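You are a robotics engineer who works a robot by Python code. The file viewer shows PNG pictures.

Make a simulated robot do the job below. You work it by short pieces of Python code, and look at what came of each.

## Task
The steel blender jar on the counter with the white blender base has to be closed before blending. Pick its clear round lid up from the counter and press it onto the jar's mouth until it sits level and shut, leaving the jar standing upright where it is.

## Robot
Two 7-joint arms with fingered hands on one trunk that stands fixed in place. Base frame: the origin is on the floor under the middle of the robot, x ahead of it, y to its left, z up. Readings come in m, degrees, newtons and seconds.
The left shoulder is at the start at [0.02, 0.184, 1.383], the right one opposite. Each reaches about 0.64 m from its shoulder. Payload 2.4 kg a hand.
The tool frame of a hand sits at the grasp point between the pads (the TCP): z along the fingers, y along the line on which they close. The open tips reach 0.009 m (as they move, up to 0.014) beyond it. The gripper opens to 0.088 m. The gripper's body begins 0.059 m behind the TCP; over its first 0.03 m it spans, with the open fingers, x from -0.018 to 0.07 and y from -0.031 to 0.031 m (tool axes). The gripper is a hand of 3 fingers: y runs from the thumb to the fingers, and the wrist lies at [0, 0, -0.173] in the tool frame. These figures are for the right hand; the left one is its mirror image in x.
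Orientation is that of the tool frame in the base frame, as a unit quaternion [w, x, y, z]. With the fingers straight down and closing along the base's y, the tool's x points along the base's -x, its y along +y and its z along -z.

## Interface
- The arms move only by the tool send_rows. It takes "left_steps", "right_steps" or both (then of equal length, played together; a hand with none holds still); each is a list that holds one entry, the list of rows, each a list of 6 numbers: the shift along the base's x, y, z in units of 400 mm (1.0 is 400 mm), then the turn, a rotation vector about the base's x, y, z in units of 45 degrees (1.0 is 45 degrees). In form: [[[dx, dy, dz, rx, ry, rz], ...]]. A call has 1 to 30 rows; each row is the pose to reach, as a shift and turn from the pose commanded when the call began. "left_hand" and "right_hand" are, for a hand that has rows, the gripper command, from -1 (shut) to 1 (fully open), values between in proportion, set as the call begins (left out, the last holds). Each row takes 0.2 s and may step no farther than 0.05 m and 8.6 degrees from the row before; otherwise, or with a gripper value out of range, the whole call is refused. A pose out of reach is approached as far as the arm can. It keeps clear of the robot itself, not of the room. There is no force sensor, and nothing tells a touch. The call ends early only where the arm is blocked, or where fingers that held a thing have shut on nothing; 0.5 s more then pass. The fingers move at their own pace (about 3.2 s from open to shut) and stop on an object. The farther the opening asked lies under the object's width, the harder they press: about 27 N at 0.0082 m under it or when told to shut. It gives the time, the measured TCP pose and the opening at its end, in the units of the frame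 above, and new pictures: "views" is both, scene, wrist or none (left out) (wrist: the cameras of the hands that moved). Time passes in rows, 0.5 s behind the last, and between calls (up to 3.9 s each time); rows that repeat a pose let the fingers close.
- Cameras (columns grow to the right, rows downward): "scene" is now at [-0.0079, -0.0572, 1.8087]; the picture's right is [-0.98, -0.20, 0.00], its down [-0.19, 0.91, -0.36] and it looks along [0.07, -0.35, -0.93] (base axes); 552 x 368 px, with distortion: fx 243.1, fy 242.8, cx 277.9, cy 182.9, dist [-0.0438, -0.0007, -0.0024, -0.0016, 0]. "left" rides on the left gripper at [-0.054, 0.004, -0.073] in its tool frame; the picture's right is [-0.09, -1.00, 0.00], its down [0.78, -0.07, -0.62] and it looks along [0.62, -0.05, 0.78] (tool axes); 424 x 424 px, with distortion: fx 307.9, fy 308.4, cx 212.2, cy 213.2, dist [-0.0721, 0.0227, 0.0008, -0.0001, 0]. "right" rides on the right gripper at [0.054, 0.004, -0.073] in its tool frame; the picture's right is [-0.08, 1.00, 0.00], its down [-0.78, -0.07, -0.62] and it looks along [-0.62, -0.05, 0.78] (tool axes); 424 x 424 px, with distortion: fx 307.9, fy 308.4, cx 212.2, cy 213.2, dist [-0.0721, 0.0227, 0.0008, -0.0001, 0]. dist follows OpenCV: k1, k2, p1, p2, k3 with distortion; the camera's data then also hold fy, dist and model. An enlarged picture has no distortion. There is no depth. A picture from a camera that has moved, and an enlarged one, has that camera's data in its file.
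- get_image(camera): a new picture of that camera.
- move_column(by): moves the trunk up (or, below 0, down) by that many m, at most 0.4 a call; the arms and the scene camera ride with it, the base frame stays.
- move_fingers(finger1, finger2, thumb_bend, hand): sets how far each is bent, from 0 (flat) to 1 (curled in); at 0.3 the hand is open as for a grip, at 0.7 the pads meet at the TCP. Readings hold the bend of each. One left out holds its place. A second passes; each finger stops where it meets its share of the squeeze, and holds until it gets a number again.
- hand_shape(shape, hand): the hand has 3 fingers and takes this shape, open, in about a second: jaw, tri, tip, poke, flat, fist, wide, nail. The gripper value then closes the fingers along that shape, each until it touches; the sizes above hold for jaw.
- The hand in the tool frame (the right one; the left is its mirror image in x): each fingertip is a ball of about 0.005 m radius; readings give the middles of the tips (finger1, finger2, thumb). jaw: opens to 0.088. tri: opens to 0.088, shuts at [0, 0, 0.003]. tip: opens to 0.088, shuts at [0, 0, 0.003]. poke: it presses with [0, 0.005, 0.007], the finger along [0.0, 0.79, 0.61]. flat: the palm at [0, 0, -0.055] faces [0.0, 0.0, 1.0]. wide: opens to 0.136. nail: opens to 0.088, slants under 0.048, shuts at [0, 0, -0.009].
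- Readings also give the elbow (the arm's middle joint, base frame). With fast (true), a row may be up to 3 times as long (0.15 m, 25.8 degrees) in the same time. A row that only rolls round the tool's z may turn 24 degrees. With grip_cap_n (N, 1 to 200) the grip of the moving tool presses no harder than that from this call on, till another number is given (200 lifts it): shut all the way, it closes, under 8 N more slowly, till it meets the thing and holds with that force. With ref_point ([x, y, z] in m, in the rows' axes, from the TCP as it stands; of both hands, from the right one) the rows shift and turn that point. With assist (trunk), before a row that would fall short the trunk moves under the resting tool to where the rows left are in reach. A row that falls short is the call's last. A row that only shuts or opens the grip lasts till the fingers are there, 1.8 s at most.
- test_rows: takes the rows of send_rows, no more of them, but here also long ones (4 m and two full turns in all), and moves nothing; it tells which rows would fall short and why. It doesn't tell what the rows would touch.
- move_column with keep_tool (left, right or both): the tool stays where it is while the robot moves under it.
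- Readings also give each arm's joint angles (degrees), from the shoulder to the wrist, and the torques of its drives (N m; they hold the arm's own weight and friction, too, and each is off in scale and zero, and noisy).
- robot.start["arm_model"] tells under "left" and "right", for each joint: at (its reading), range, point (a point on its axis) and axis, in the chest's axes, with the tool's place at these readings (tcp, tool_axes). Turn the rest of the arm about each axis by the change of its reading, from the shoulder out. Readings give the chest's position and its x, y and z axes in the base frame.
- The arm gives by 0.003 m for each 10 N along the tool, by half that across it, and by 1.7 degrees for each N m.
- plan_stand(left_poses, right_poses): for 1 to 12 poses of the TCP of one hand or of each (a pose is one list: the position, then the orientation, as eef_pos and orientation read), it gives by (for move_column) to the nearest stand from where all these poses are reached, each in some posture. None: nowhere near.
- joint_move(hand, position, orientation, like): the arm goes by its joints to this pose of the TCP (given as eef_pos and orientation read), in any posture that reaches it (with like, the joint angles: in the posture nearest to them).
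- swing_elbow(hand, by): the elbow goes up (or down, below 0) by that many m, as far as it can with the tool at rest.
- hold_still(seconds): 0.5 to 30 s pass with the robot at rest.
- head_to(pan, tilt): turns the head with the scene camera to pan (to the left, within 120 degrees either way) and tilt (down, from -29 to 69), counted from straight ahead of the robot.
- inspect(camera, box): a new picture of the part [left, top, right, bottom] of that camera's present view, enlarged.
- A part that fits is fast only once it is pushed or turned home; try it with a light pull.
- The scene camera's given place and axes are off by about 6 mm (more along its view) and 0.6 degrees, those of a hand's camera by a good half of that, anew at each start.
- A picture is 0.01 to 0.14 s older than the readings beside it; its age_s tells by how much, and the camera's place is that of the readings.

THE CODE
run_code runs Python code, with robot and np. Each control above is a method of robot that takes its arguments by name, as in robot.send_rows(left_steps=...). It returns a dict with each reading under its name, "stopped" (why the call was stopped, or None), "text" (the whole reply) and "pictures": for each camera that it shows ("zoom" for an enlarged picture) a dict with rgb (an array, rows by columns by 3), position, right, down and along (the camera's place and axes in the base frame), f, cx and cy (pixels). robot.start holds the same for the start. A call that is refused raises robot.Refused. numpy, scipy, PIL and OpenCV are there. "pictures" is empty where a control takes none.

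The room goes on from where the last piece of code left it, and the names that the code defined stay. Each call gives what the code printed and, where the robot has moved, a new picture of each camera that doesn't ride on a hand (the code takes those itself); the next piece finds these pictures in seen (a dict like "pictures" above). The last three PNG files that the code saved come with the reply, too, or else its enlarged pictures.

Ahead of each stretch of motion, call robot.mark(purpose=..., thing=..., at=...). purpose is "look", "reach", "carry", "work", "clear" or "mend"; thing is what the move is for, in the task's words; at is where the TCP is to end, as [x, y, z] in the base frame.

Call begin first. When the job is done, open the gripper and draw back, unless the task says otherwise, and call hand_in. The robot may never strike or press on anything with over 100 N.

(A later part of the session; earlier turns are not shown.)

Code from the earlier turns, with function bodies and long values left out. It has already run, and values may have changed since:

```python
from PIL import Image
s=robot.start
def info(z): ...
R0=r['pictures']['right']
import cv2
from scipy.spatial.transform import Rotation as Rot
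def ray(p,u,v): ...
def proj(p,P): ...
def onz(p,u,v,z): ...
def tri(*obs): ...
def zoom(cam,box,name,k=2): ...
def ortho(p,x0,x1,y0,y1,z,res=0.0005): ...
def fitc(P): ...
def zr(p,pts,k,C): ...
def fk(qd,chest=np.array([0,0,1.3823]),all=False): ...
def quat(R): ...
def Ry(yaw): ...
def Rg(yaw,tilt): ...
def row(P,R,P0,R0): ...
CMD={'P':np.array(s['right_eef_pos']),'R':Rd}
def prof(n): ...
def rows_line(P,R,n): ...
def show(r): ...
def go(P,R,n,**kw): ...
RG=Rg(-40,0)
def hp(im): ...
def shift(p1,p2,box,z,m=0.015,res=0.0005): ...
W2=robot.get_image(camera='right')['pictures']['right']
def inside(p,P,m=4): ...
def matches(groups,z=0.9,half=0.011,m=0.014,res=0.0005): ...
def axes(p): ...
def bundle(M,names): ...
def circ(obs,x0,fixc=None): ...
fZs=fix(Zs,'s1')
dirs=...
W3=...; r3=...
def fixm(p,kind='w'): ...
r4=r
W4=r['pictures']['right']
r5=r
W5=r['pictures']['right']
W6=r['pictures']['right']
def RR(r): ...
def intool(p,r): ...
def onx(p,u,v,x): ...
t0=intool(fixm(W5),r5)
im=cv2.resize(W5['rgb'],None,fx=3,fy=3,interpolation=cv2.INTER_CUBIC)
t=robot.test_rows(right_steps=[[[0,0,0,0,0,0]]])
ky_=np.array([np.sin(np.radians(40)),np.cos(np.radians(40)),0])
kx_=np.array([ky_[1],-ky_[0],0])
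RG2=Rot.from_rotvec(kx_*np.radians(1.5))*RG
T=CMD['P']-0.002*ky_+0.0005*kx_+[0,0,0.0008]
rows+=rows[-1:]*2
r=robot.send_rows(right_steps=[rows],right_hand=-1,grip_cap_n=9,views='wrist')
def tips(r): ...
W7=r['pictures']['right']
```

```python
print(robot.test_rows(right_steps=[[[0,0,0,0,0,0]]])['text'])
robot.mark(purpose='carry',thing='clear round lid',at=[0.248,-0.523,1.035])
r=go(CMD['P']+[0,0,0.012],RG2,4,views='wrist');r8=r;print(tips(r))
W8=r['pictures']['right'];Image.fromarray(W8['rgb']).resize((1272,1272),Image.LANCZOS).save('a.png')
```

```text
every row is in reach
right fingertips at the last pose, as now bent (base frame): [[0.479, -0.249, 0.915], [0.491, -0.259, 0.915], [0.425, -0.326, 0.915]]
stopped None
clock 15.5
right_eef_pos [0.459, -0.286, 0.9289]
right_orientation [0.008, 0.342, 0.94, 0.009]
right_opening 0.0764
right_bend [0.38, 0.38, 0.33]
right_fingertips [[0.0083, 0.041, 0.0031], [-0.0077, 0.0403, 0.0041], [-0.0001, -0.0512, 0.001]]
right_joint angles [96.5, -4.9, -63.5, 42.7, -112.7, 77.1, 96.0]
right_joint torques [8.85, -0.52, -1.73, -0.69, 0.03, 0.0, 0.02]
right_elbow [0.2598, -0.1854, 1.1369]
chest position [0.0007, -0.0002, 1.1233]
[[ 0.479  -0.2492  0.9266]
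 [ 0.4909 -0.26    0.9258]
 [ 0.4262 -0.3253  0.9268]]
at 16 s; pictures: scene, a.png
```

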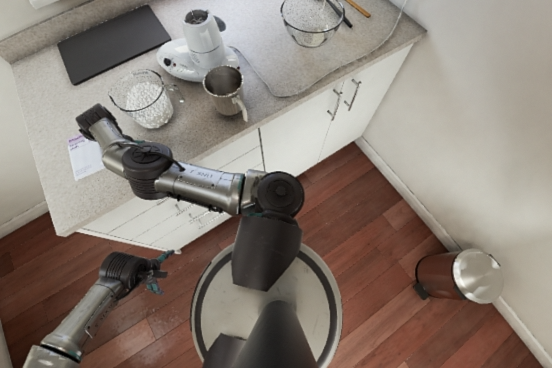

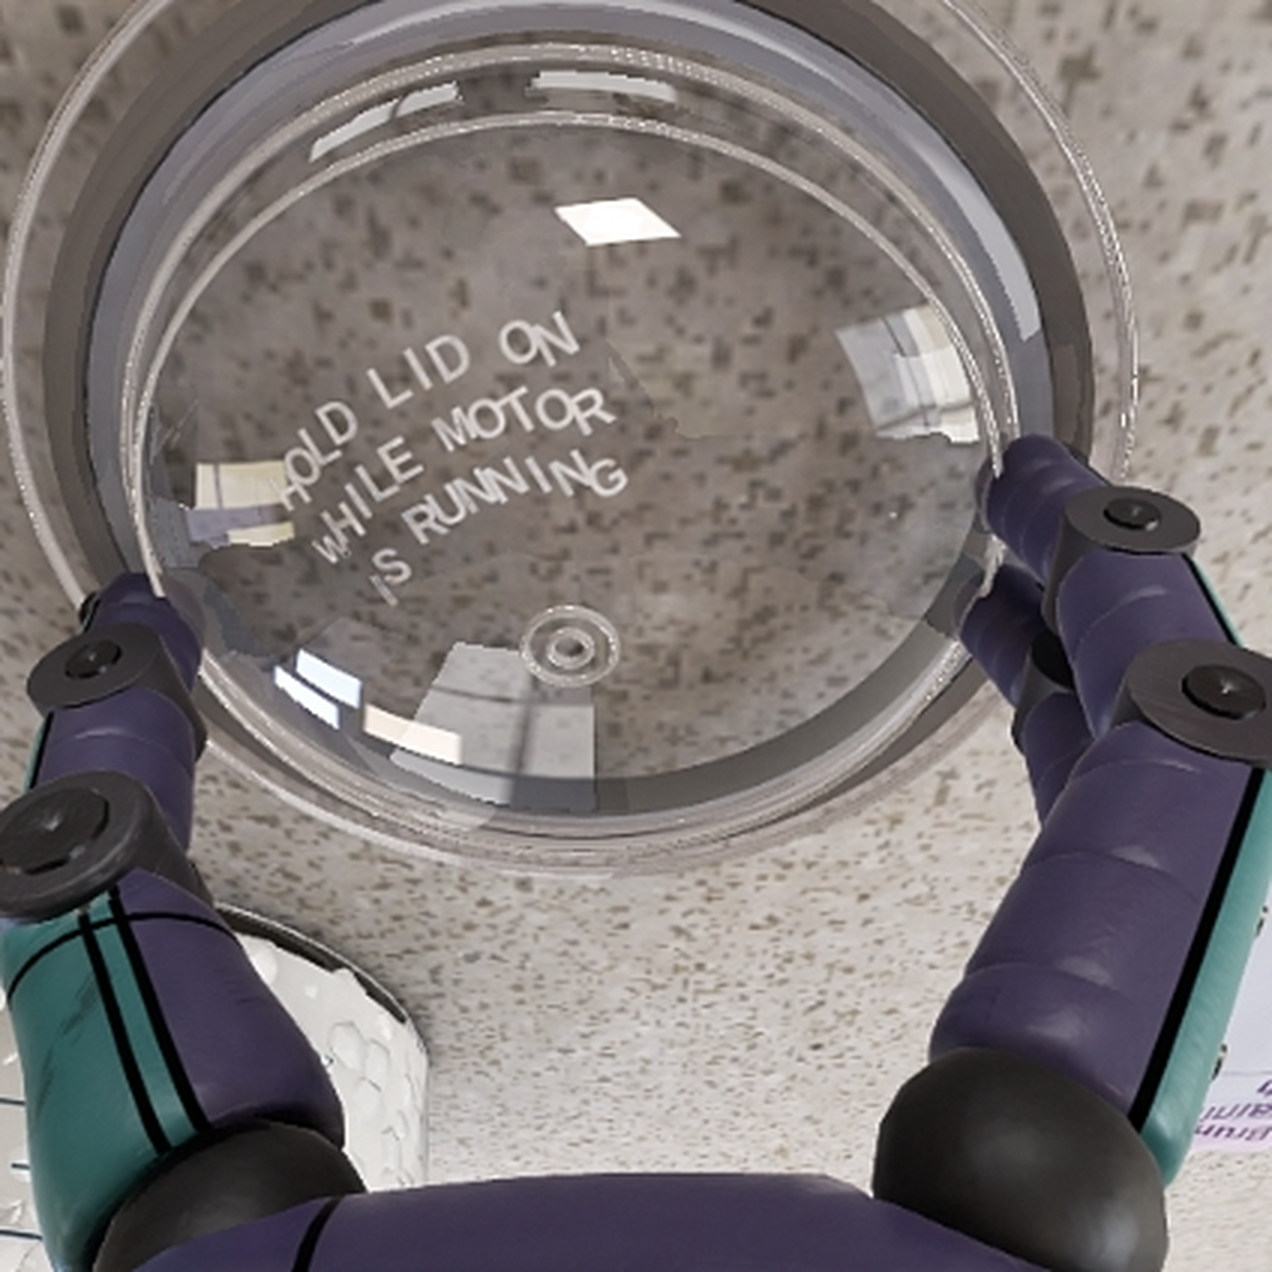

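```python
W9=robot.get_image(camera='right')['pictures']['right']
def track(pa,pb,box,m=25):
    a=cv2.cvtColor(cv2.resize(pa['rgb'],None,fx=3,fy=3,interpolation=cv2.INTER_CUBIC),cv2.COLOR_RGB2GRAY);b=cv2.cvtColor(cv2.resize(pb['rgb'],None,fx=3,fy=3,interpolation=cv2.INTER_CUBIC),cv2.COLOR_RGB2GRAY)
    K=np.ones((13,13),np.uint8);a=cv2.morphologyEx(a,cv2.MORPH_TOPHAT,K);b=cv2.morphologyEx(b,cv2.MORPH_TOPHAT,K)
    x0,y0,x1,y1=box;c=cv2.matchTemplate(b[y0-m:y1+m,x0-m:x1+m],a[y0:y1,x0:x1],cv2.TM_CCOEFF_NORMED);_,mx,_,l=cv2.minMaxLoc(c);return round(mx,2),l[0]-m,l[1]-m
print(track(W8,W9,(400,300,640,520)),track(W8,W9,(510,595,630,700)),track(W7,W8,(400,300,640,520)))
from scipy.ndimage import map_coordinates,gaussian_filter
from scipy.optimize import minimize
def ridge(p,sg=1.0):
    g=cv2.cvtColor(p['rgb'],cv2.COLOR_RGB2GRAY).astype(float);return gaussian_filter(g,sg)-gaussian_filter(g,sg*3)
def ringpts(c,n,dz,r,a):
    n=n/np.linalg.norm(n);e1=kx_-n*(kx_@n);e1/=np.linalg.norm(e1);e2=np.cross(n,e1)
    return c+n*dz+r*(np.outer(np.cos(a),e1)+np.outer(np.sin(a),e2))
ang=np.radians(np.arange(0,360,1.5))
def score(p,G,c,n,rings):
    t=0
    for dz,r,w in rings:
        uv=proj(p,ringpts(c,n,dz,r,ang));t+=w*map_coordinates(G,[uv[:,1],uv[:,0]],order=1,cval=0).mean()
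    return t
# refine ring model on the flat-lying lid in W2, W3, W5
up=np.array([0,0,1.])
views=[(fixm(W2),(709,477)),(fixm(W3),(616,797)),(fixm(W5),(579,667))]
rings=[]
for z0,r0 in ((0.9070,0.0590),(0.9086,0.046),(0.9158,0.0423),(0.9251,0.0042)):
    Gs=[(p,ridge(p),onz(p,uv[0]/3-.33,uv[1]/3-.33,0.9251)*[1,1,0]) for p,uv in views]
    best=max(((sum(score(p,G,c,up,[(z,r,1)]) for p,G,c in Gs),z,r) for z in z0+np.arange(-0.002,0.0021,0.0002) for r in r0+np.arange(-0.0015,0.0016,0.0001)))
    print(np.round(best,4));rings.append((best[1]-0.8984,best[2],1))
def lidpose(p,c0,name=None,n0=(0,0)):
    x=np.r_[np.array(c0)*1000,n0]
    for sg in (3,2,1):
        G=ridge(p,sg)
        f=lambda x:-score(p,G,x[:3]/1000,np.array([np.radians(x[3]),np.radians(x[4]),1]),rings)
        o=minimize(f,x,method='Nelder-Mead',options=dict(initial_simplex=np.vstack([x,x+np.eye(5)*0.7]),xatol=0.02,fatol=0.01));x=o.x
    c=x[:3]/1000;n=np.array([np.radians(x[3]),np.radians(x[4]),1]);n/=np.linalg.norm(n)
    print('score',round(-o.fun,1),'c',c,'tilt',x[3:])
    if name:
        im=cv2.resize(p['rgb'],None,fx=3,fy=3,interpolation=cv2.INTER_CUBIC)
        for dz,r,w in rings:
            for u,v in proj(p,ringpts(c,n,dz,r,ang[::3]))*3+1: cv2.circle(im,(int(u),int(v)),1,(255,0,0),-1)
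        Image.fromarray(im).save(name)
    return c,n
for p,uv in views: lidpose(p,onz(p,uv[0]/3,uv[1]/3,0.9251)-[0,0,0.0267])
p=fixm(W9);c9,n9=lidpose(p,onz(p,570/3,646/3,0.936)-[0,0,0.0267],'a.png');print(info(W9),info(W8))
```

```text
(1.0, 0, 0) (1.0, 0, 0) (0.93, 15, -10)
[21.0988  0.9058  0.0593]
[47.6492  0.9084  0.0468]
[39.2917  0.9152  0.0431]
[27.8212  0.9253  0.0043]
score 63.0 c [ 0.4604 -0.2844  0.8976] tilt [ 0.6511 -0.1096]
score 46.4 c [ 0.4595 -0.285   0.898 ] tilt [ 1.3012 -0.3534]
score 60.2 c [ 0.4571 -0.2877  0.8989] tilt [ 0.3297 -0.0271]
score 52.5 c [ 0.455  -0.2906  0.909 ] tilt [ 0.297  -0.0587]
{'position': [0.4195, -0.2489, 1.0027], 'right': [0.7051, 0.7086, 0.0233], 'down': [0.5425, -0.5603, 0.6259], 'along': [0.4566, -0.4287, -0.7796], 'f': 307.9, 'cx': 212.2, 'cy': 213.2, 'fy': 308.4, 'dist': [-0.0721, 0.0227, 0.0008, -0.0001, 0.0], 'model': 'radial', 'age_s': 0.071} {'position': [0.4195, -0.2489, 1.0027], 'right': [0.7051, 0.7086, 0.0233], 'down': [0.5425, -0.5603, 0.6259], 'along': [0.4566, -0.4287, -0.7796], 'f': 307.9, 'cx': 212.2, 'cy': 213.2, 'fy': 308.4, 'dist': [-0.0721, 0.0227, 0.0008, -0.0001, 0.0], 'model': 'radial', 'age_s': 0.071}
at 16 s; pictures: a.png
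```

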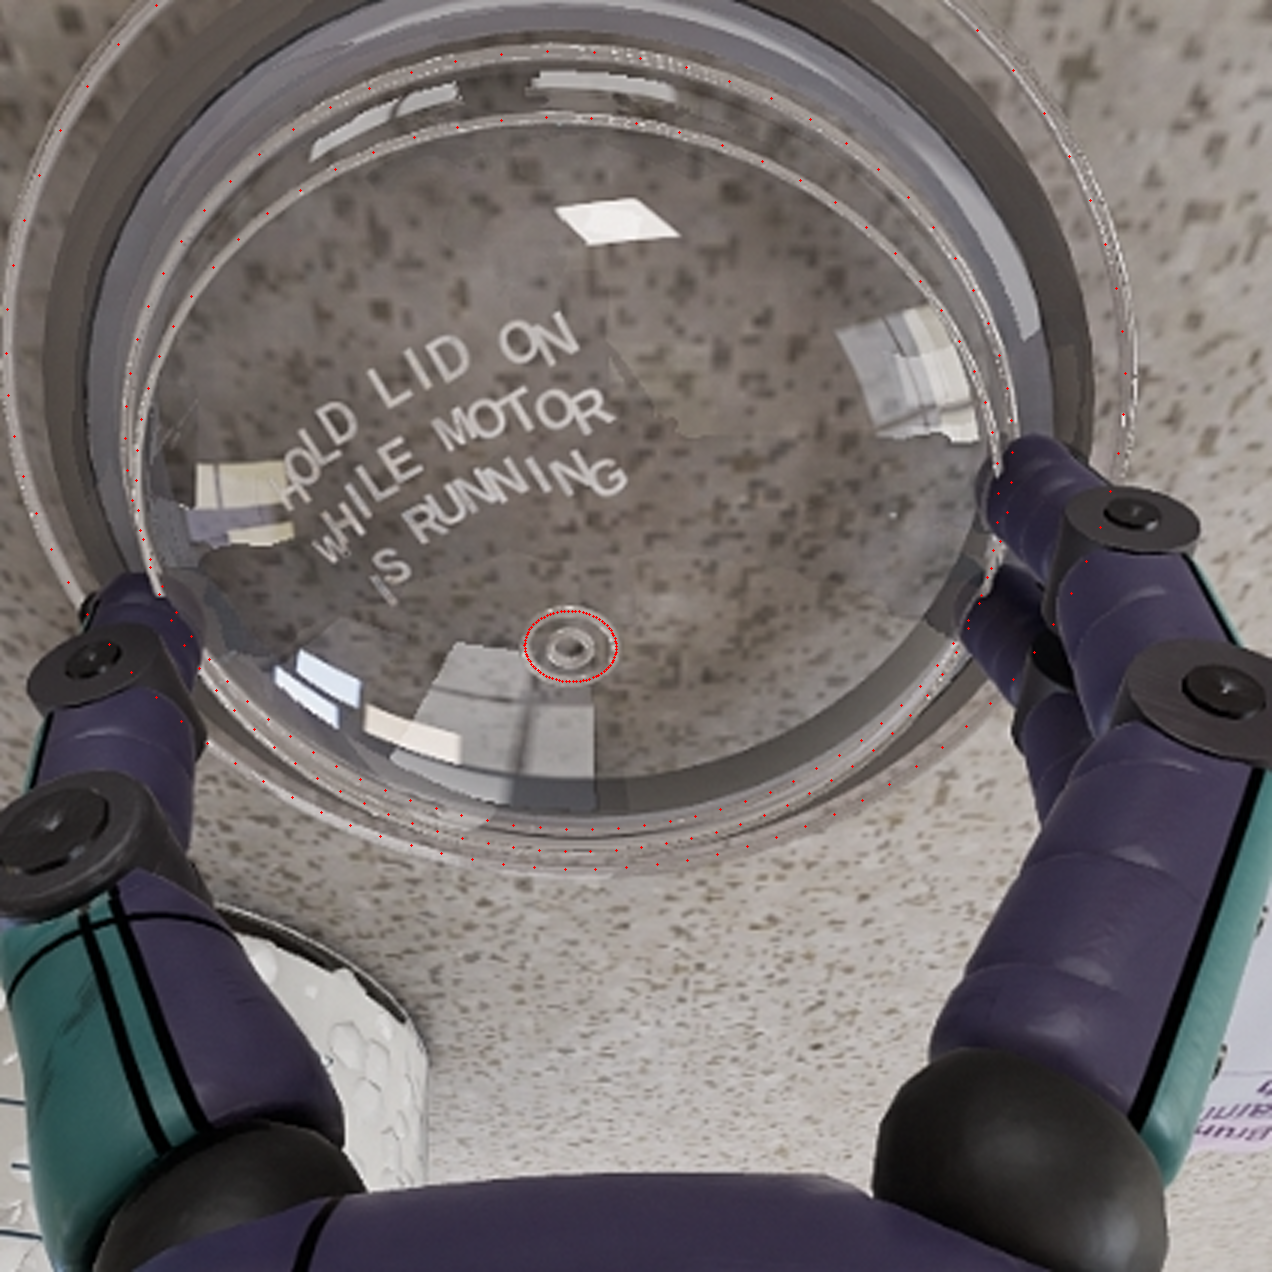

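```python
off=c9-np.array(r8['right_eef_pos']);print(off)
J=np.array([0.2465,-0.5254,1.0215])
P0=CMD['P'].copy();P3=J+[0,0,0.014]-off
ctrl=[P0,np.array([0.445,-0.286,1.06]),np.array([0.39,-0.33,1.09]),P3+[0.03,0.035,0.03],P3]
from math import comb
tt=np.linspace(0,1,400);B=sum(comb(4,i)*np.outer(tt**i*(1-tt)**(4-i),c) for i,c in enumerate(ctrl))
L=np.r_[0,np.cumsum(np.linalg.norm(np.diff(B,axis=0),axis=1))]
path=np.stack([np.interp(prof(18)*L[-1],L,B[:,i]) for i in range(3)],1)
for P in path:
    c=P+off;print(P,'jug gap',round(np.linalg.norm(c[:2]-[0.486,-0.463])-0.137,3),'jar gap',round(np.linalg.norm(c[:2]-J[:2])-0.117,3),'bottom',round(c[2],3))
rows=[[float(x) for x in (P-P0)/0.4]+[0,0,0] for P in path]
t=robot.test_rows(right_steps=[rows]);print(t['text'])
if 'every row is in reach' in t['text']:
    robot.mark(purpose='carry',thing='clear round lid',at=[float(x) for x in P3])
    r=robot.send_rows(right_steps=[rows],views='wrist');CMD['P']=P3;show(r);r10=r
    W10=r['pictures']['right'];Image.fromarray(W10['rgb']).resize((1272,1272),Image.LANCZOS).save('a.png')
    Zc=zoom('scene',[170,40,280,125],'c.png',2)
```

```text
[-0.004  -0.0046 -0.0199]
[ 0.4587 -0.2857  0.9321] jug gap 0.039 jar gap 0.197 bottom 0.912
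[ 0.4575 -0.2858  0.9411] jug gap 0.039 jar gap 0.196 bottom 0.921
[ 0.4552 -0.2865  0.9557] jug gap 0.038 jar gap 0.194 bottom 0.936
[ 0.451  -0.2886  0.9751] jug gap 0.037 jar gap 0.19 bottom 0.955
[ 0.4437 -0.2934  0.9982] jug gap 0.034 jar gap 0.181 bottom 0.978
[ 0.4318 -0.3032  1.0222] jug gap 0.029 jar gap 0.166 bottom 1.002
[ 0.415  -0.3194  1.0434] jug gap 0.021 jar gap 0.143 bottom 1.024
[ 0.3946 -0.3412  1.059 ] jug gap 0.014 jar gap 0.113 bottom 1.039
[ 0.3726 -0.3663  1.0689] jug gap 0.012 jar gap 0.08 bottom 1.049
[ 0.3507 -0.3927  1.0743] jug gap 0.017 jar gap 0.046 bottom 1.054
[ 0.3296 -0.419   1.0763] jug gap 0.028 jar gap 0.012 bottom 1.056
[ 0.3101 -0.444   1.0759] jug gap 0.043 jar gap -0.02 bottom 1.056
[ 0.2927 -0.4665  1.0736] jug gap 0.06 jar gap -0.048 bottom 1.054
[ 0.2779 -0.4859  1.07  ] jug gap 0.077 jar gap -0.073 bottom 1.05
[ 0.266  -0.5014  1.0655] jug gap 0.091 jar gap -0.092 bottom 1.046
[ 0.2573 -0.5124  1.0609] jug gap 0.102 jar gap -0.106 bottom 1.041
[ 0.2522 -0.5188  1.057 ] jug gap 0.108 jar gap -0.114 bottom 1.037
[ 0.2505 -0.5208  1.0554] jug gap 0.11 jar gap -0.117 bottom 1.036
every row is in reach
right fingertips at the last pose, as now bent (base frame): [[0.27, -0.484, 1.054], [0.282, -0.495, 1.053], [0.217, -0.56, 1.053]]
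stopped None
clock 19.6
right_eef_pos [0.2502, -0.5227, 1.0566]
right_orientation [0.006, 0.34, 0.94, 0.012]
right_opening 0.0764
right_bend [0.38, 0.38, 0.33]
right_fingertips [[0.0083, 0.041, 0.0031], [-0.008, 0.0397, 0.004], [-0.0001, -0.0512, 0.001]]
right_joint angles [123.4, 24.9, -79.9, 61.3, -127.0, 85.8, 48.0]
right_joint torques [4.92, -3.37, -1.89, -1.03, 0.04, -0.01, 0.06]
right_elbow [0.1935, -0.3081, 1.2344]
chest position [0.0006, -0.0003, 1.1233]
c.png 552 372 {'position': [-0.0078, -0.0572, 1.5488], 'right': [-0.9792, -0.2027, 0.0002], 'down': [-0.189, 0.9128, -0.3621], 'along': [0.0732, -0.3546, -0.9321], 'f': 1030.8, 'cx': 504.1, 'cy': 618.0, 'age_s': 0.104}
at 20 s; pictures: scene, a.png, c.png
```

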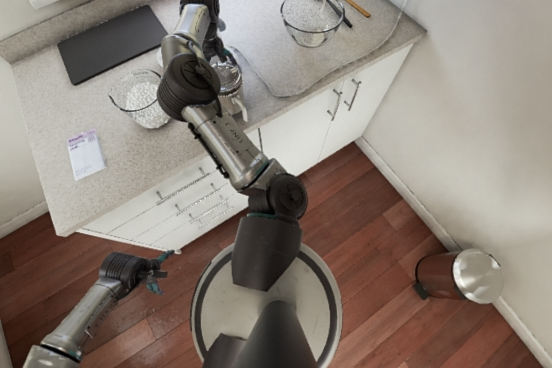

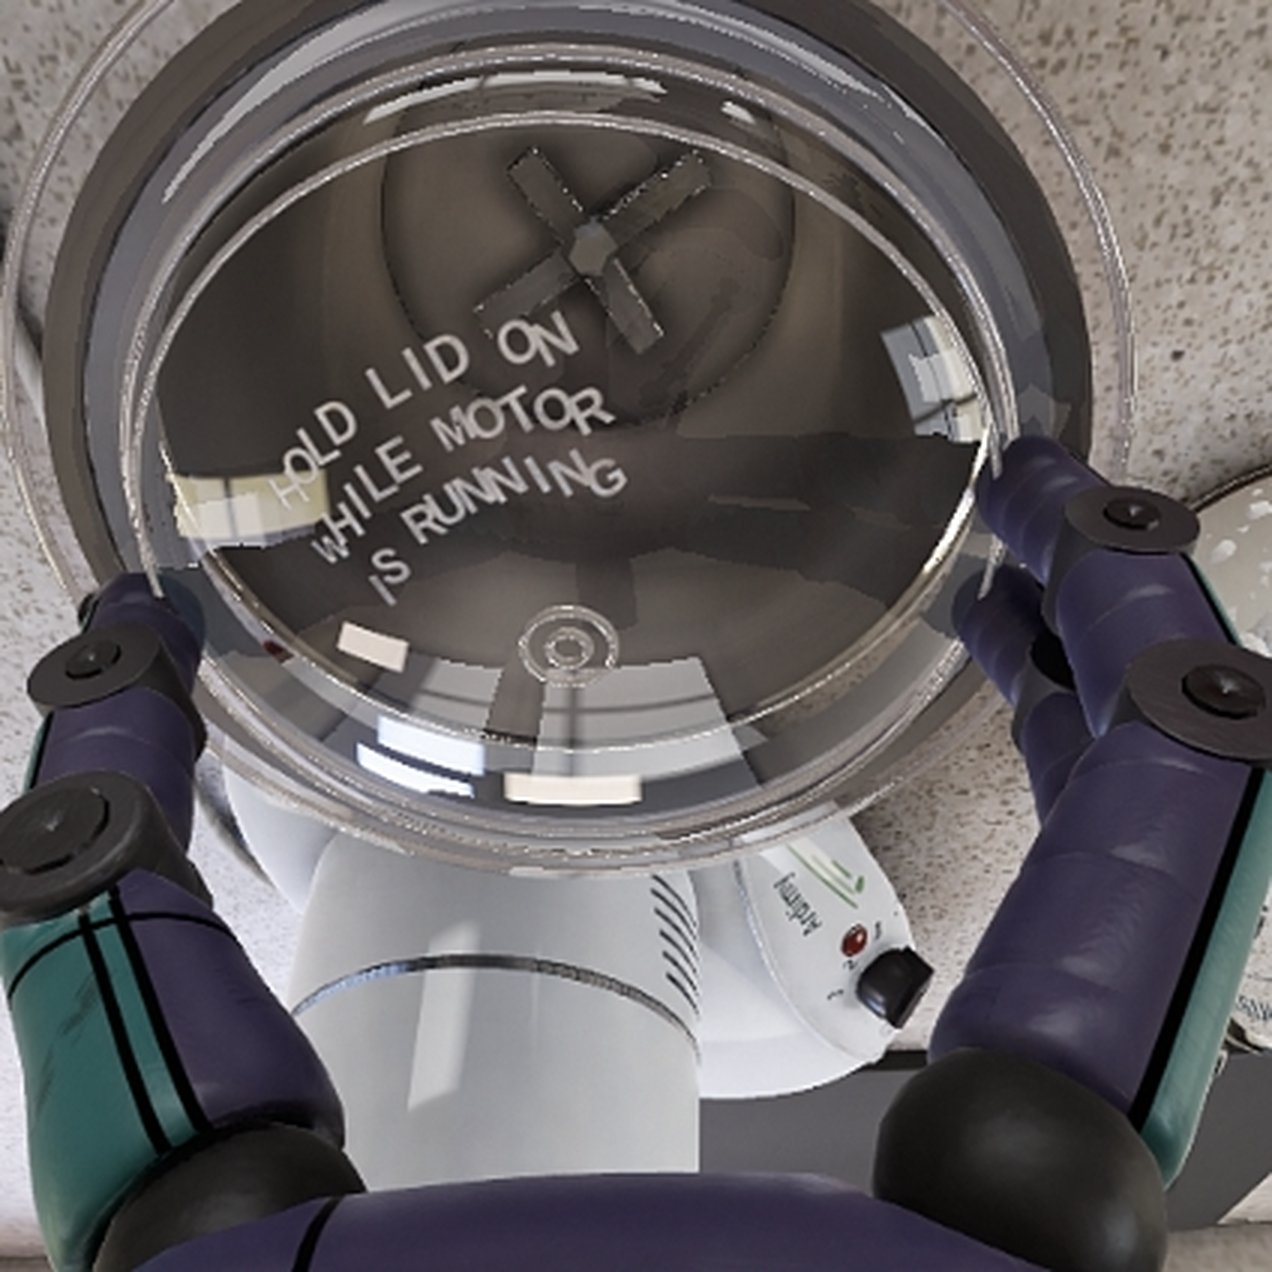

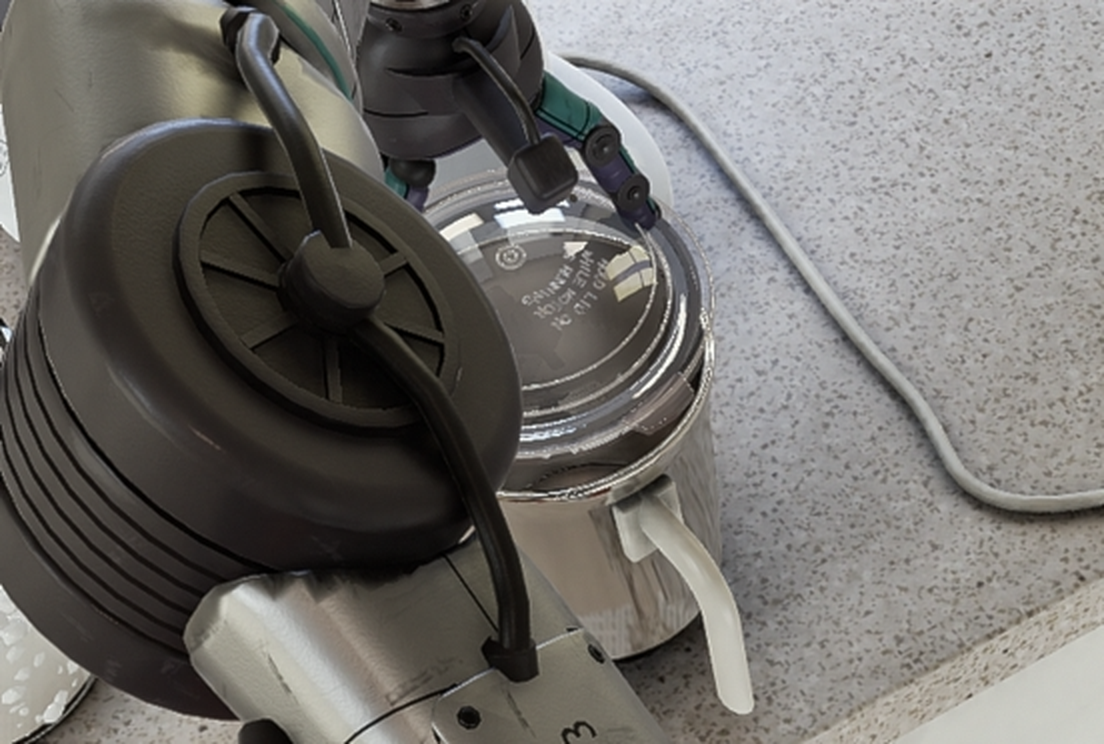

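```python
W11=robot.get_image(camera='right')['pictures']['right'];print(track(W9,W11,(510,595,630,700)))
p=fixm(W11);c11,n11=lidpose(p,np.array(r10['right_eef_pos'])+off)
G=ridge(p,0.8);a=np.radians(np.arange(-105,105,1.0))
for z in (1.020,1.021,1.022,1.023):
    f=lambda x:-np.clip(map_coordinates(G,proj(p,ringpts(np.array([x[0]/1000,x[1]/1000,z]),up,0,x[2]/1000,a))[:,::-1].T,order=1),-20,20).mean()
    os_=[minimize(f,x0,method='Nelder-Mead',options=dict(initial_simplex=np.vstack([x0,x0+np.eye(3)*0.7]))) for x0 in [np.array([246.5+i,-525.4+j,55]) for i in(-1.5,0,1.5) for j in(-1.5,0,1.5)]]
    o=min(os_,key=lambda o:o.fun);print(z,o.x,o.fun)
im=cv2.resize(p['rgb'],None,fx=3,fy=3,interpolation=cv2.INTER_CUBIC)
for rr_,col in((0.053,(255,0,0)),(0.0566,(0,255,0))):
    for u,v in proj(p,ringpts(np.array([J[0],J[1],1.0205]),up,0,rr_,ang[::2]))*3+1: cv2.circle(im,(int(u),int(v)),1,col,-1)
Image.fromarray(im).save('a.png')
Zd=zoom('scene',[195,55,265,105],'b.png',3)
print('nut',tri((p,594/3-.33,250/3-.33),(fZs,866/3-.33,632/3-.33)))
print('apex',tri((p,568/3-.33,647/3-.33),(fixm(Zc,'s'),510/2-.25,257/2-.25)))
```

```text
(0.75, -2, 0)
score 49.4 c [ 0.2464 -0.5279  1.0354] tilt [ 0.152 -0.325]
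1.02 [ 247.2475 -528.3094   55.3749] -7.0644063547367795
1.021 [ 245.3084 -527.2716   56.2614] -10.208205037260411
1.022 [ 244.9949 -526.897    55.746 ] -10.208202628584344
1.023 [ 244.6815 -526.5224   55.2306] -10.208203724940505
b.png 552 372 {'position': [-0.0078, -0.0572, 1.5488], 'right': [-0.9792, -0.2027, 0.0002], 'down': [-0.189, 0.9128, -0.3621], 'along': [0.0732, -0.3546, -0.9321], 'f': 1757.7, 'cx': 626.0, 'cy': 937.6, 'age_s': 0.104}
nut (array([ 0.2464, -0.5267,  0.9328]), [np.float64(9.022853374102685e-06), np.float64(9.022853374102658e-06)])
apex (array([ 0.2509, -0.533 ,  1.0544]), [np.float64(0.00047530457556905895), np.float64(0.00047530457556914455)])
at 20 s; pictures: a.png, b.png
```

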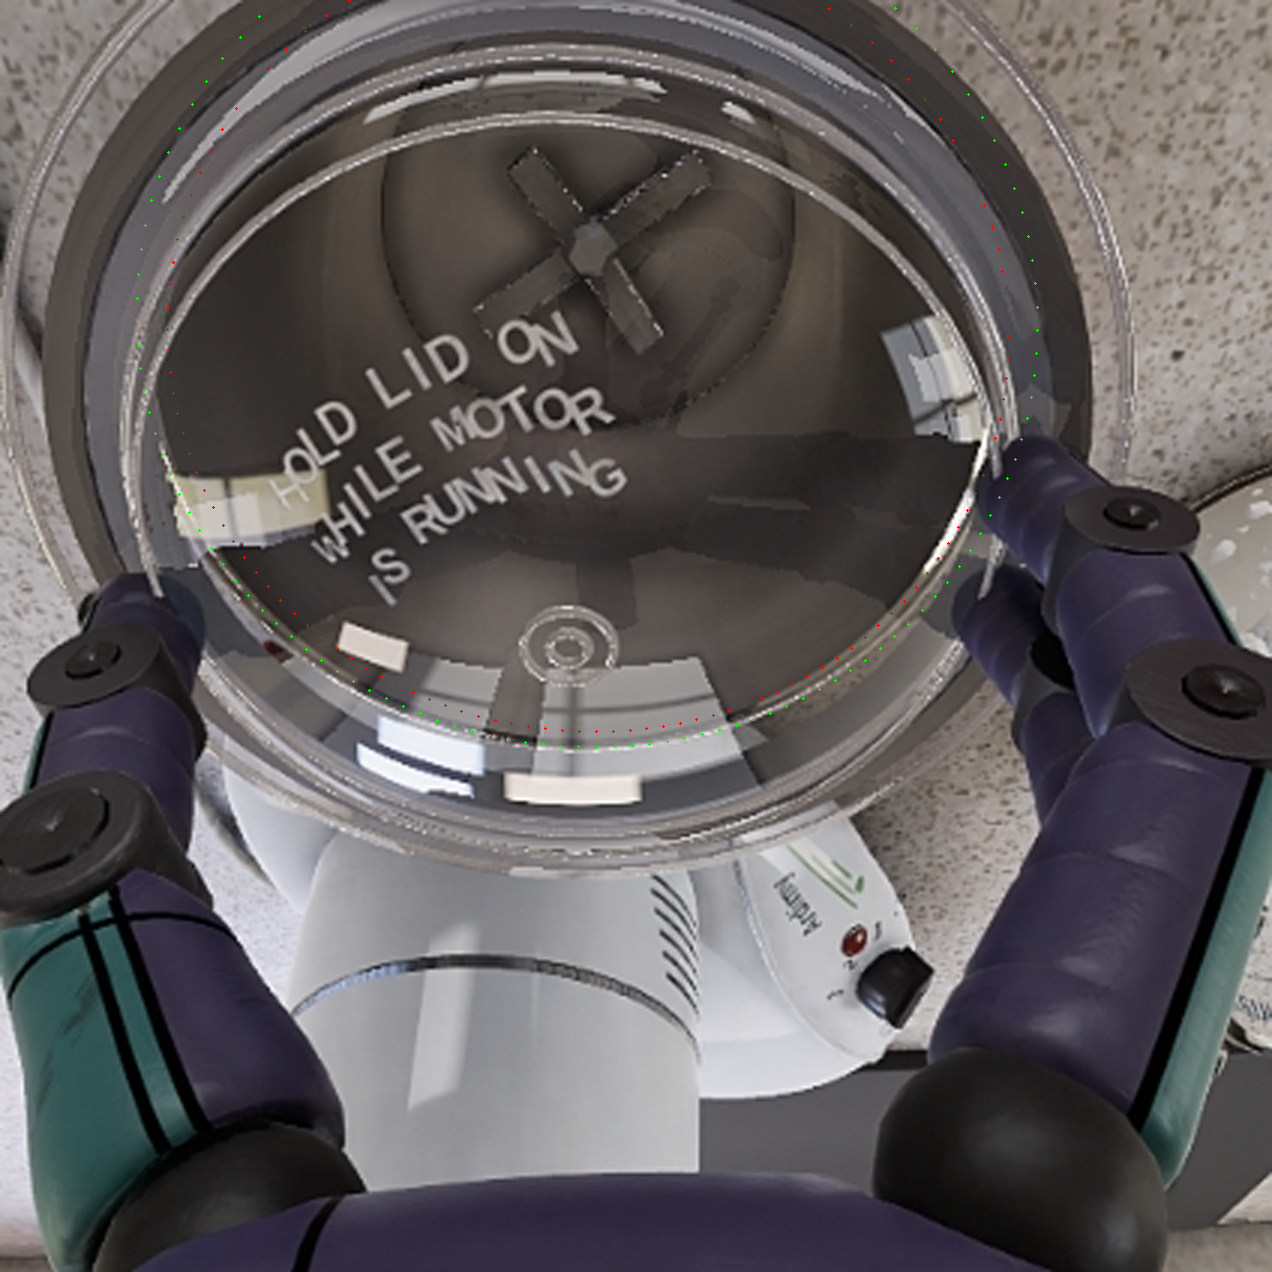

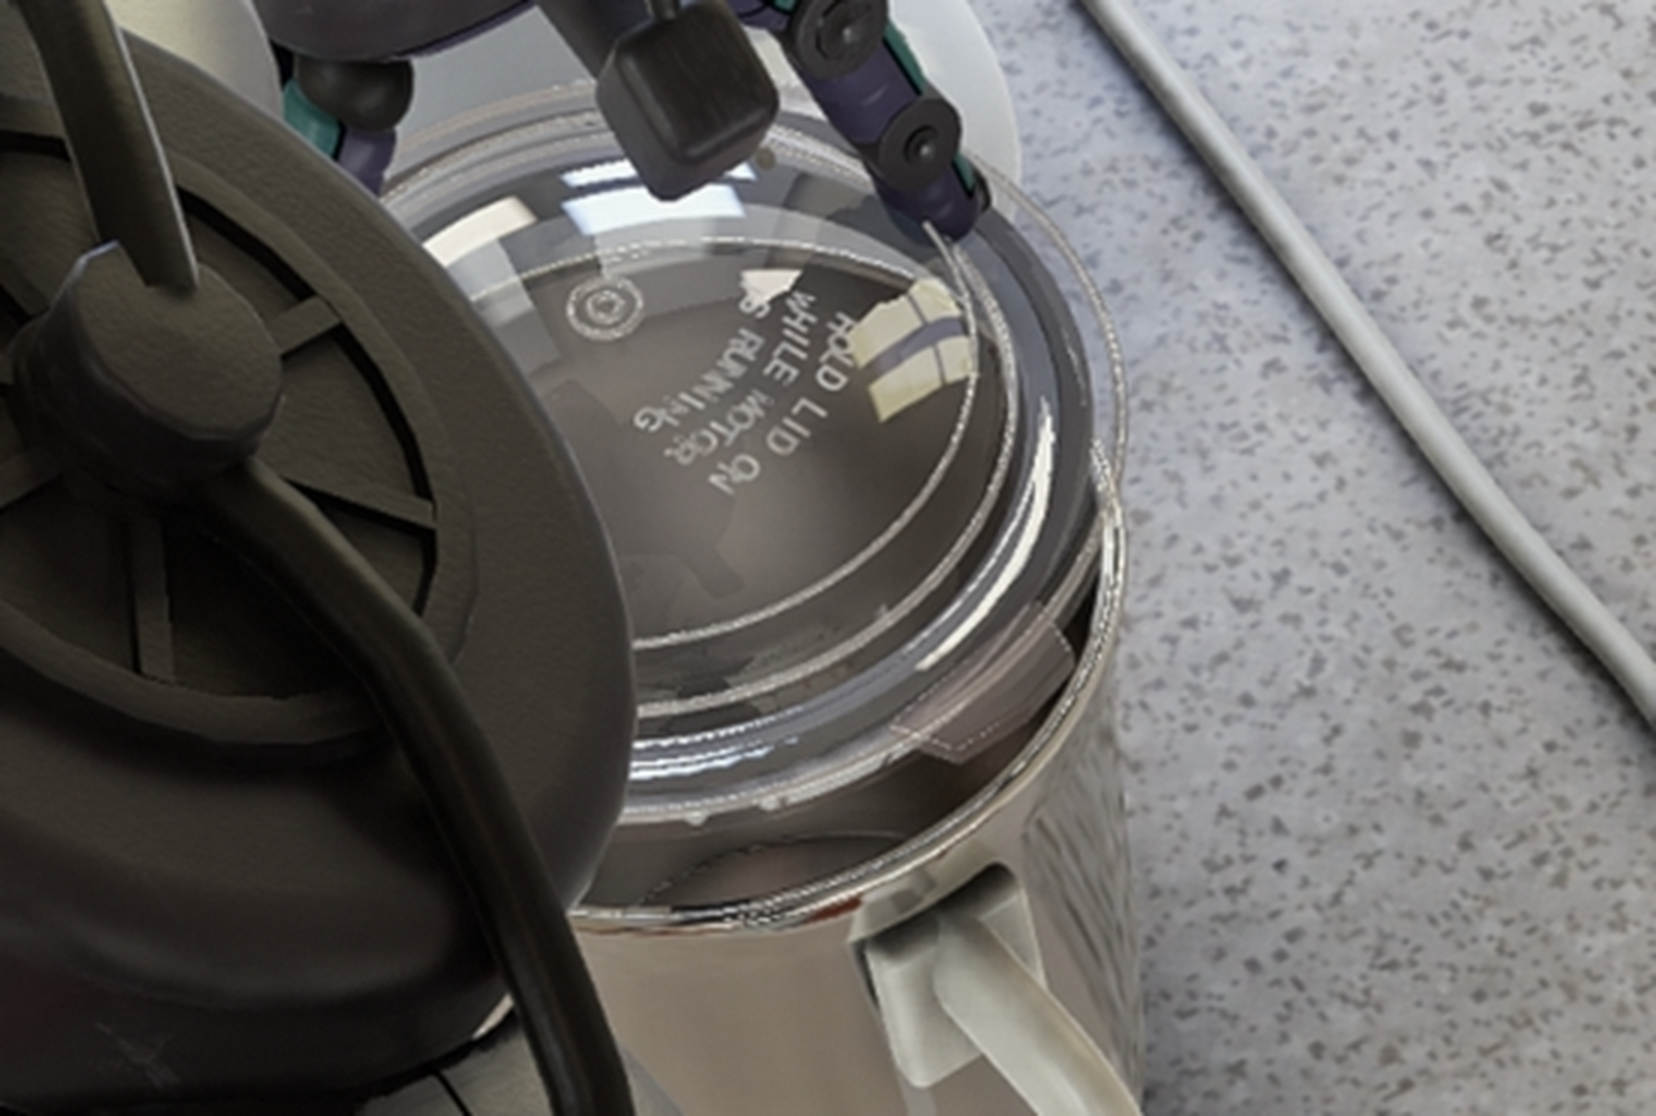

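```python
fZd=fixm(Zd,'s')
for z in (1.060,1.061,1.062): print(onz(fZd,604/3-.33,305/3-.33,z))
Gd=ridge(fZd,0.8)
a=np.radians(np.r_[np.arange(-60,-10,1.0),np.arange(-215,-110,1.0)])
for z in (1.021,1.022):
    f=lambda x:-np.clip(map_coordinates(Gd,proj(fZd,ringpts(np.array([x[0]/1000,x[1]/1000,z]),up,0,x[2]/1000,a))[:,::-1].T,order=1),-20,20).mean()
    os_=[minimize(f,x0,method='Nelder-Mead',options=dict(initial_simplex=np.vstack([x0,x0+np.eye(3)*0.5]))) for x0 in [np.array([246.5+i,-525.4+j,55]) for i in(-1,0,1) for j in(-1,0,1)]]
    o=min(os_,key=lambda o:o.fun);print(z,o.x,o.fun)
def jac(qd):
    P0=fk(qd)[0];Jm=[]
    for i in range(7):
        q2=list(qd);q2[i]+=0.01;Jm.append((fk(q2)[0]-P0)/np.radians(0.01))
    return np.array(Jm)
print(jac(r10['right_joint angles']))
```

```text
[ 0.2486 -0.5283  1.06  ]
[ 0.2481 -0.5274  1.061 ]
[ 0.2475 -0.5264  1.062 ]
1.021 [ 247.4344 -525.5121   55.0976] -16.269545782529395
1.022 [ 246.9461 -524.6257   54.9926] -16.26954446093535
[[ 0.0668  0.      0.2308]
 [-0.2812 -0.1559 -0.1854]
 [ 0.1964  0.1658 -0.1579]
 [-0.1943  0.0626 -0.1374]
 [ 0.1708  0.0247  0.0041]
 [-0.0249  0.1713  0.0027]
 [ 0.      0.      0.    ]]
at 20 s; pictures: none, as the robot has not moved
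```

```python
P0=CMD['P'].copy();d=np.array([-0.0014,0.0016,0])
path=[d*0.6+[0,0,-0.002],d+[0,0,-0.006],d+[0,0,-0.010],d+[0,0,-0.013],d+[0,0,-0.0155],d+[0,0,-0.018],d+[0,0,-0.020]]
T=P0+path[-1]
robot.mark(purpose='carry',thing='clear round lid',at=[float(x) for x in T])
r=robot.send_rows(right_steps=[[[float(x) for x in P/0.4]+[0,0,0] for P in path]],views='wrist');CMD['P']=T;show(r);r12=r
W12=r['pictures']['right'];c12,n12=lidpose(fixm(W12),np.array(r['right_eef_pos'])+off,'a.png')
Ze=zoom('scene',[195,55,265,105],'b.png',3)
```

```text
stopped None
clock 21.3
right_eef_pos [0.25, -0.5189, 1.0395]
right_orientation [0.007, 0.341, 0.94, 0.015]
right_opening 0.0758
right_bend [0.37, 0.38, 0.33]
right_fingertips [[0.0083, 0.041, 0.0031], [-0.0077, 0.0408, 0.0027], [-0.0001, -0.0512, 0.001]]
right_joint angles [123.1, 24.6, -77.0, 64.7, -127.6, 82.0, 47.1]
right_joint torques [3.3, -0.68, -0.6, -0.06, -0.33, -0.14, 0.01]
right_elbow [0.1962, -0.3053, 1.2302]
chest position [-0.0002, -0.0004, 1.1228]
score 60.1 c [ 0.2456 -0.5228  1.0193] tilt [ 1.3879 -2.2646]
b.png 552 372 {'position': [-0.0084, -0.056, 1.5489], 'right': [-0.9792, -0.2027, 0.0], 'down': [-0.1889, 0.9125, -0.363], 'along': [0.0735, -0.3554, -0.9318], 'f': 1757.7, 'cx': 626.0, 'cy': 937.6, 'age_s': 0.096}
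at 21 s; pictures: scene, a.png, b.png
```

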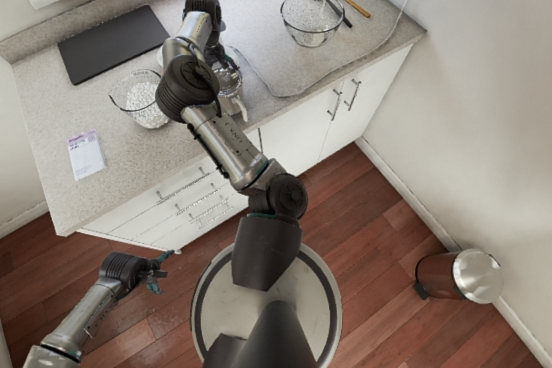

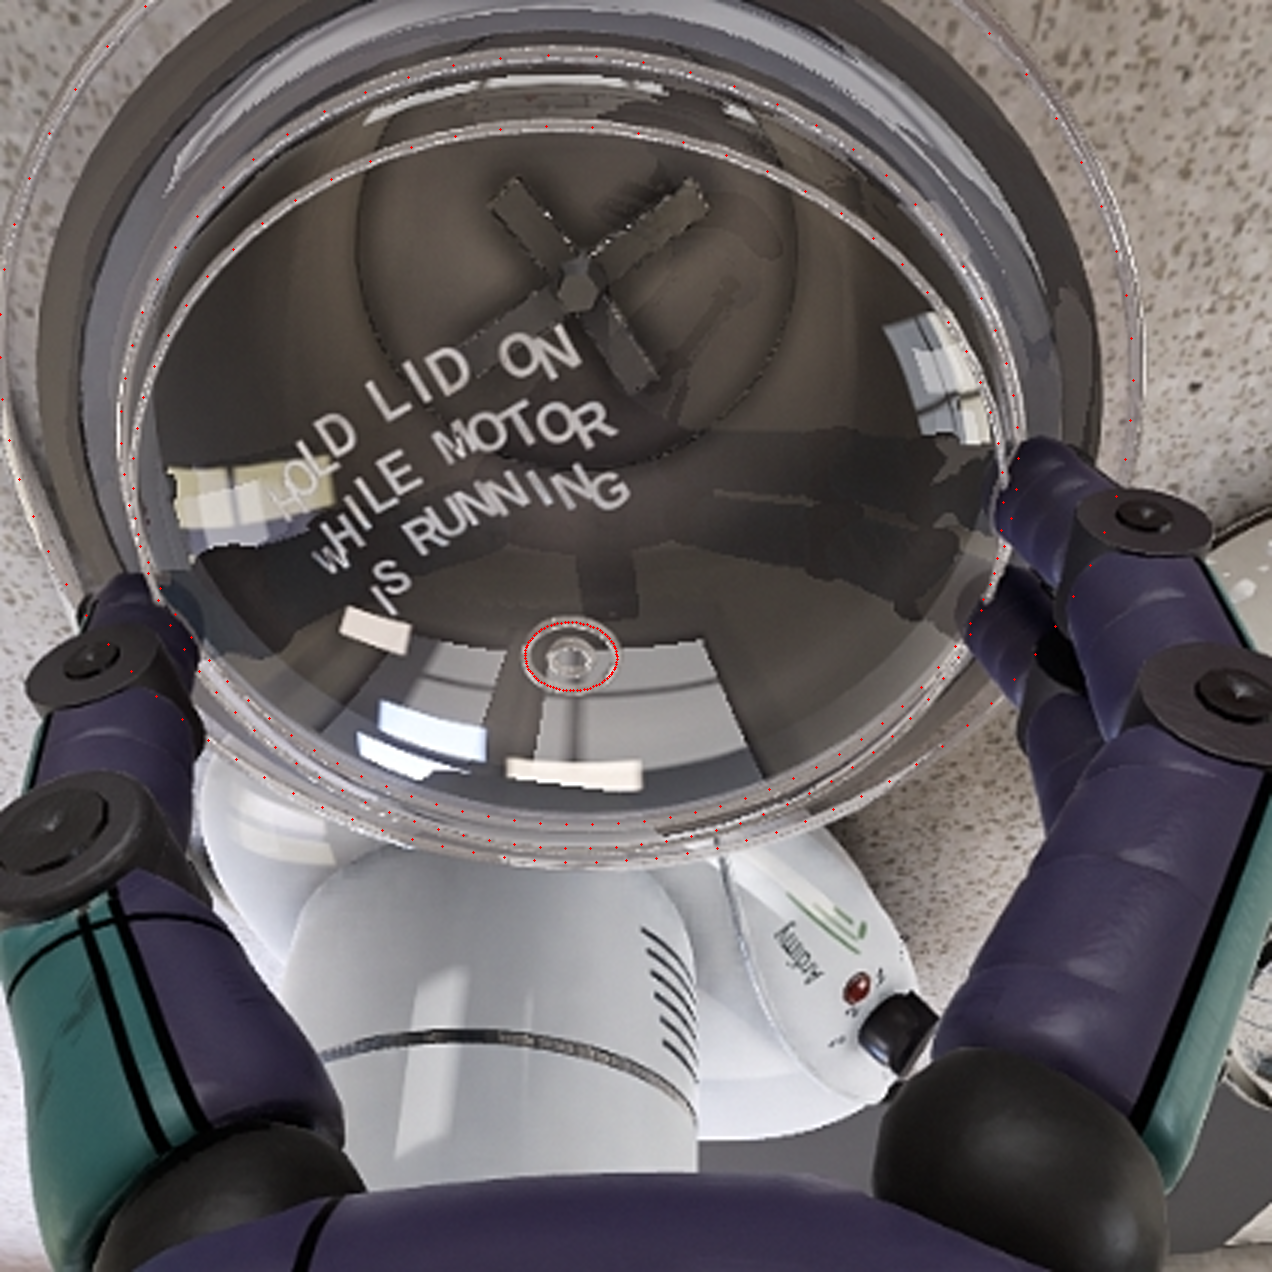

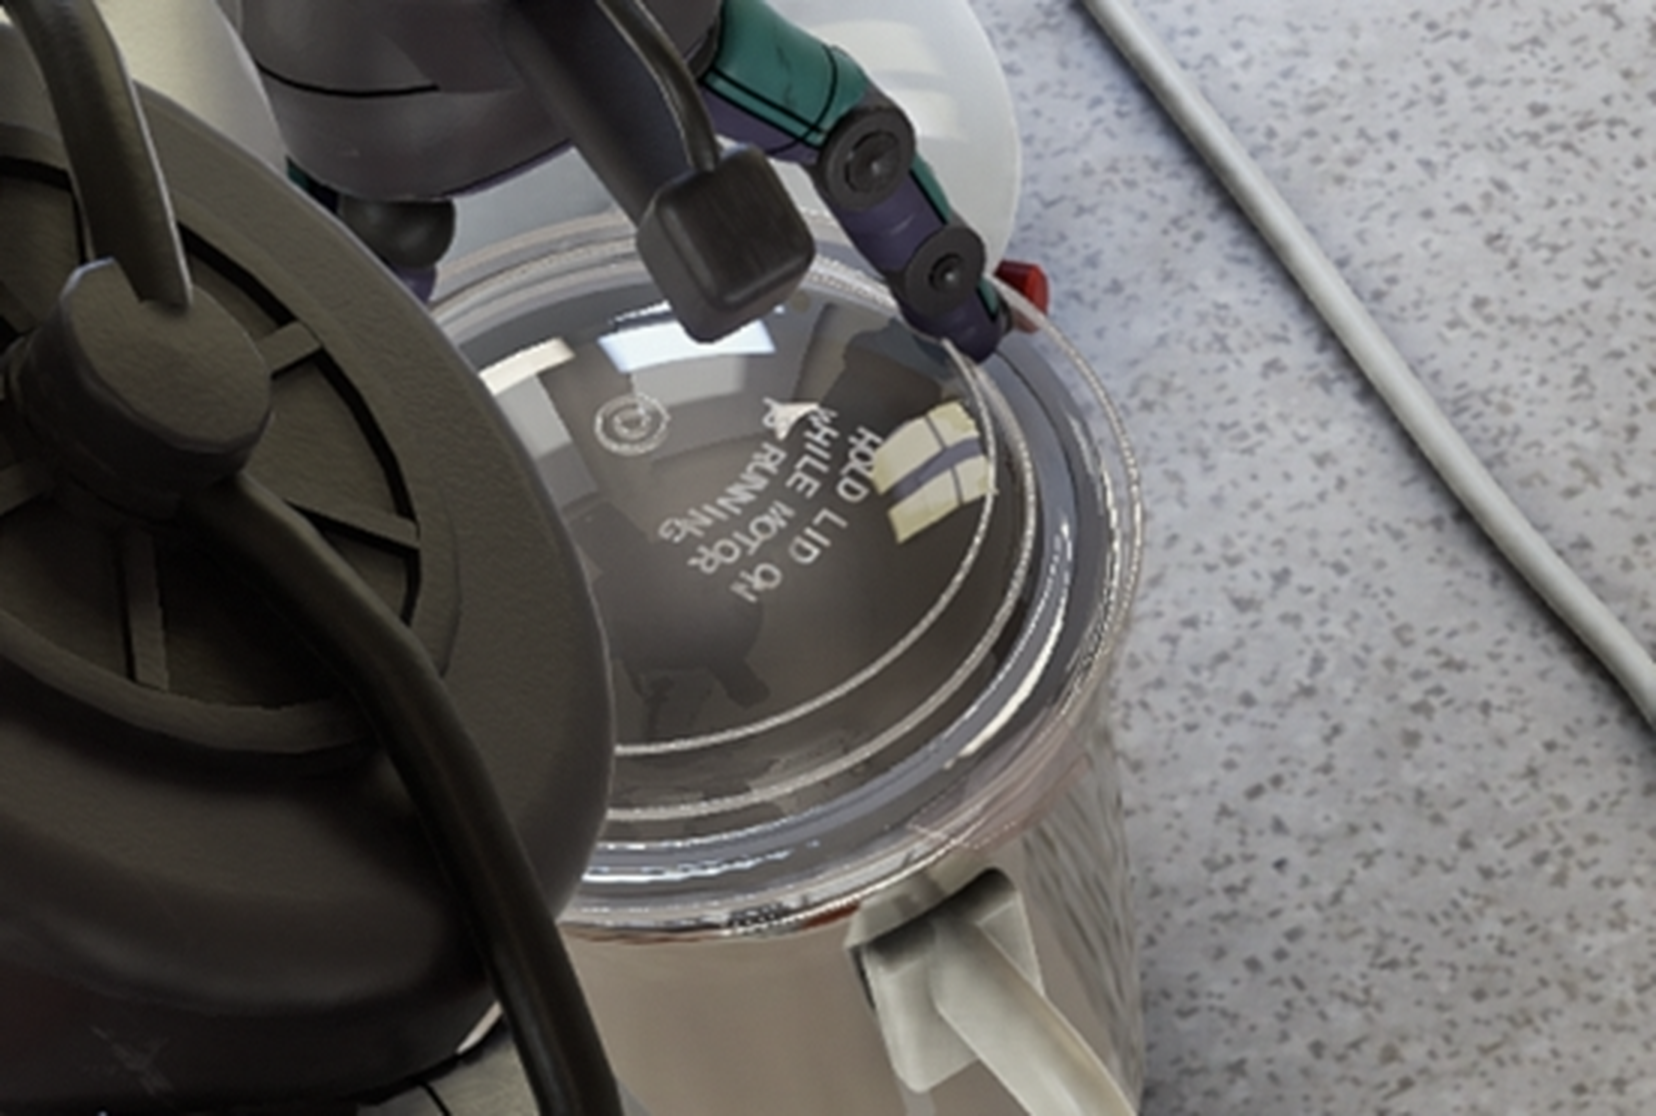

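```python
p=fixm(W12)
print('nut now',onz(p,578/3-.33,287/3-.33,0.9328))
fZe=fixm(Ze,'s')
def jarfit(fz,a,z=1.0215):
    Gd=ridge(fz,0.8)
    f=lambda x:-np.clip(map_coordinates(Gd,proj(fz,ringpts(np.array([x[0]/1000,x[1]/1000,z]),up,0,0.05505,a))[:,::-1].T,order=1),-20,20).mean()
    os_=[minimize(f,x0,method='Nelder-Mead',options=dict(initial_simplex=np.vstack([x0,x0+np.eye(2)*0.5]))) for x0 in [np.array([247+i,-525+j]) for i in(-1,0,1) for j in(-1,0,1)]]
    return min(os_,key=lambda o:o.fun).x
print('background shift',track(Zd,Ze,(1250,60,1600,200)),'handle',track(Zd,Ze,(850,940,1100,1080)))
print('scene before');lidpose(fZd,[0.248,-0.5274,1.034])
print('scene now (same camera pose)');q=dict(fZd);q['rgb']=Ze['rgb'];lidpose(q,onz(q,632/3,422/3,1.045)-[0,0,0.0267],'b.png',(1.4,-2.2))
print(onz(q,632/3-.33,422/3-.33,1.045))
Jm=jac(r12['right_joint angles']);dt=np.array(r12['right_joint torques'])-np.array(r10['right_joint torques'])
print('force on hand',-np.linalg.lstsq(Jm,dt,rcond=None)[0])
Zf=zoom('scene',[212,75,248,102],'c.png',3)
```

```text
nut now [ 0.2456 -0.5254  0.9328]
background shift (0.97, 0, 0) handle (0.87, -3, 5)
scene before
score 42.4 c [ 0.25   -0.5304  1.0303] tilt [-0.2003 -0.6515]
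scene now (same camera pose)
score 44.3 c [ 0.2493 -0.5279  1.0139] tilt [ 1.1846 -2.0455]
[ 0.2477 -0.5253  1.045 ]
force on hand [0.8267 1.955  8.9379]
c.png 552 372 {'position': [-0.0084, -0.056, 1.5489], 'right': [-0.9792, -0.2027, 0.0], 'down': [-0.1889, 0.9125, -0.363], 'along': [0.0735, -0.3554, -0.9318], 'f': 3276.7, 'cx': 925.5, 'cy': 1466.8, 'age_s': 0.096}
at 21 s; pictures: b.png, c.png
```

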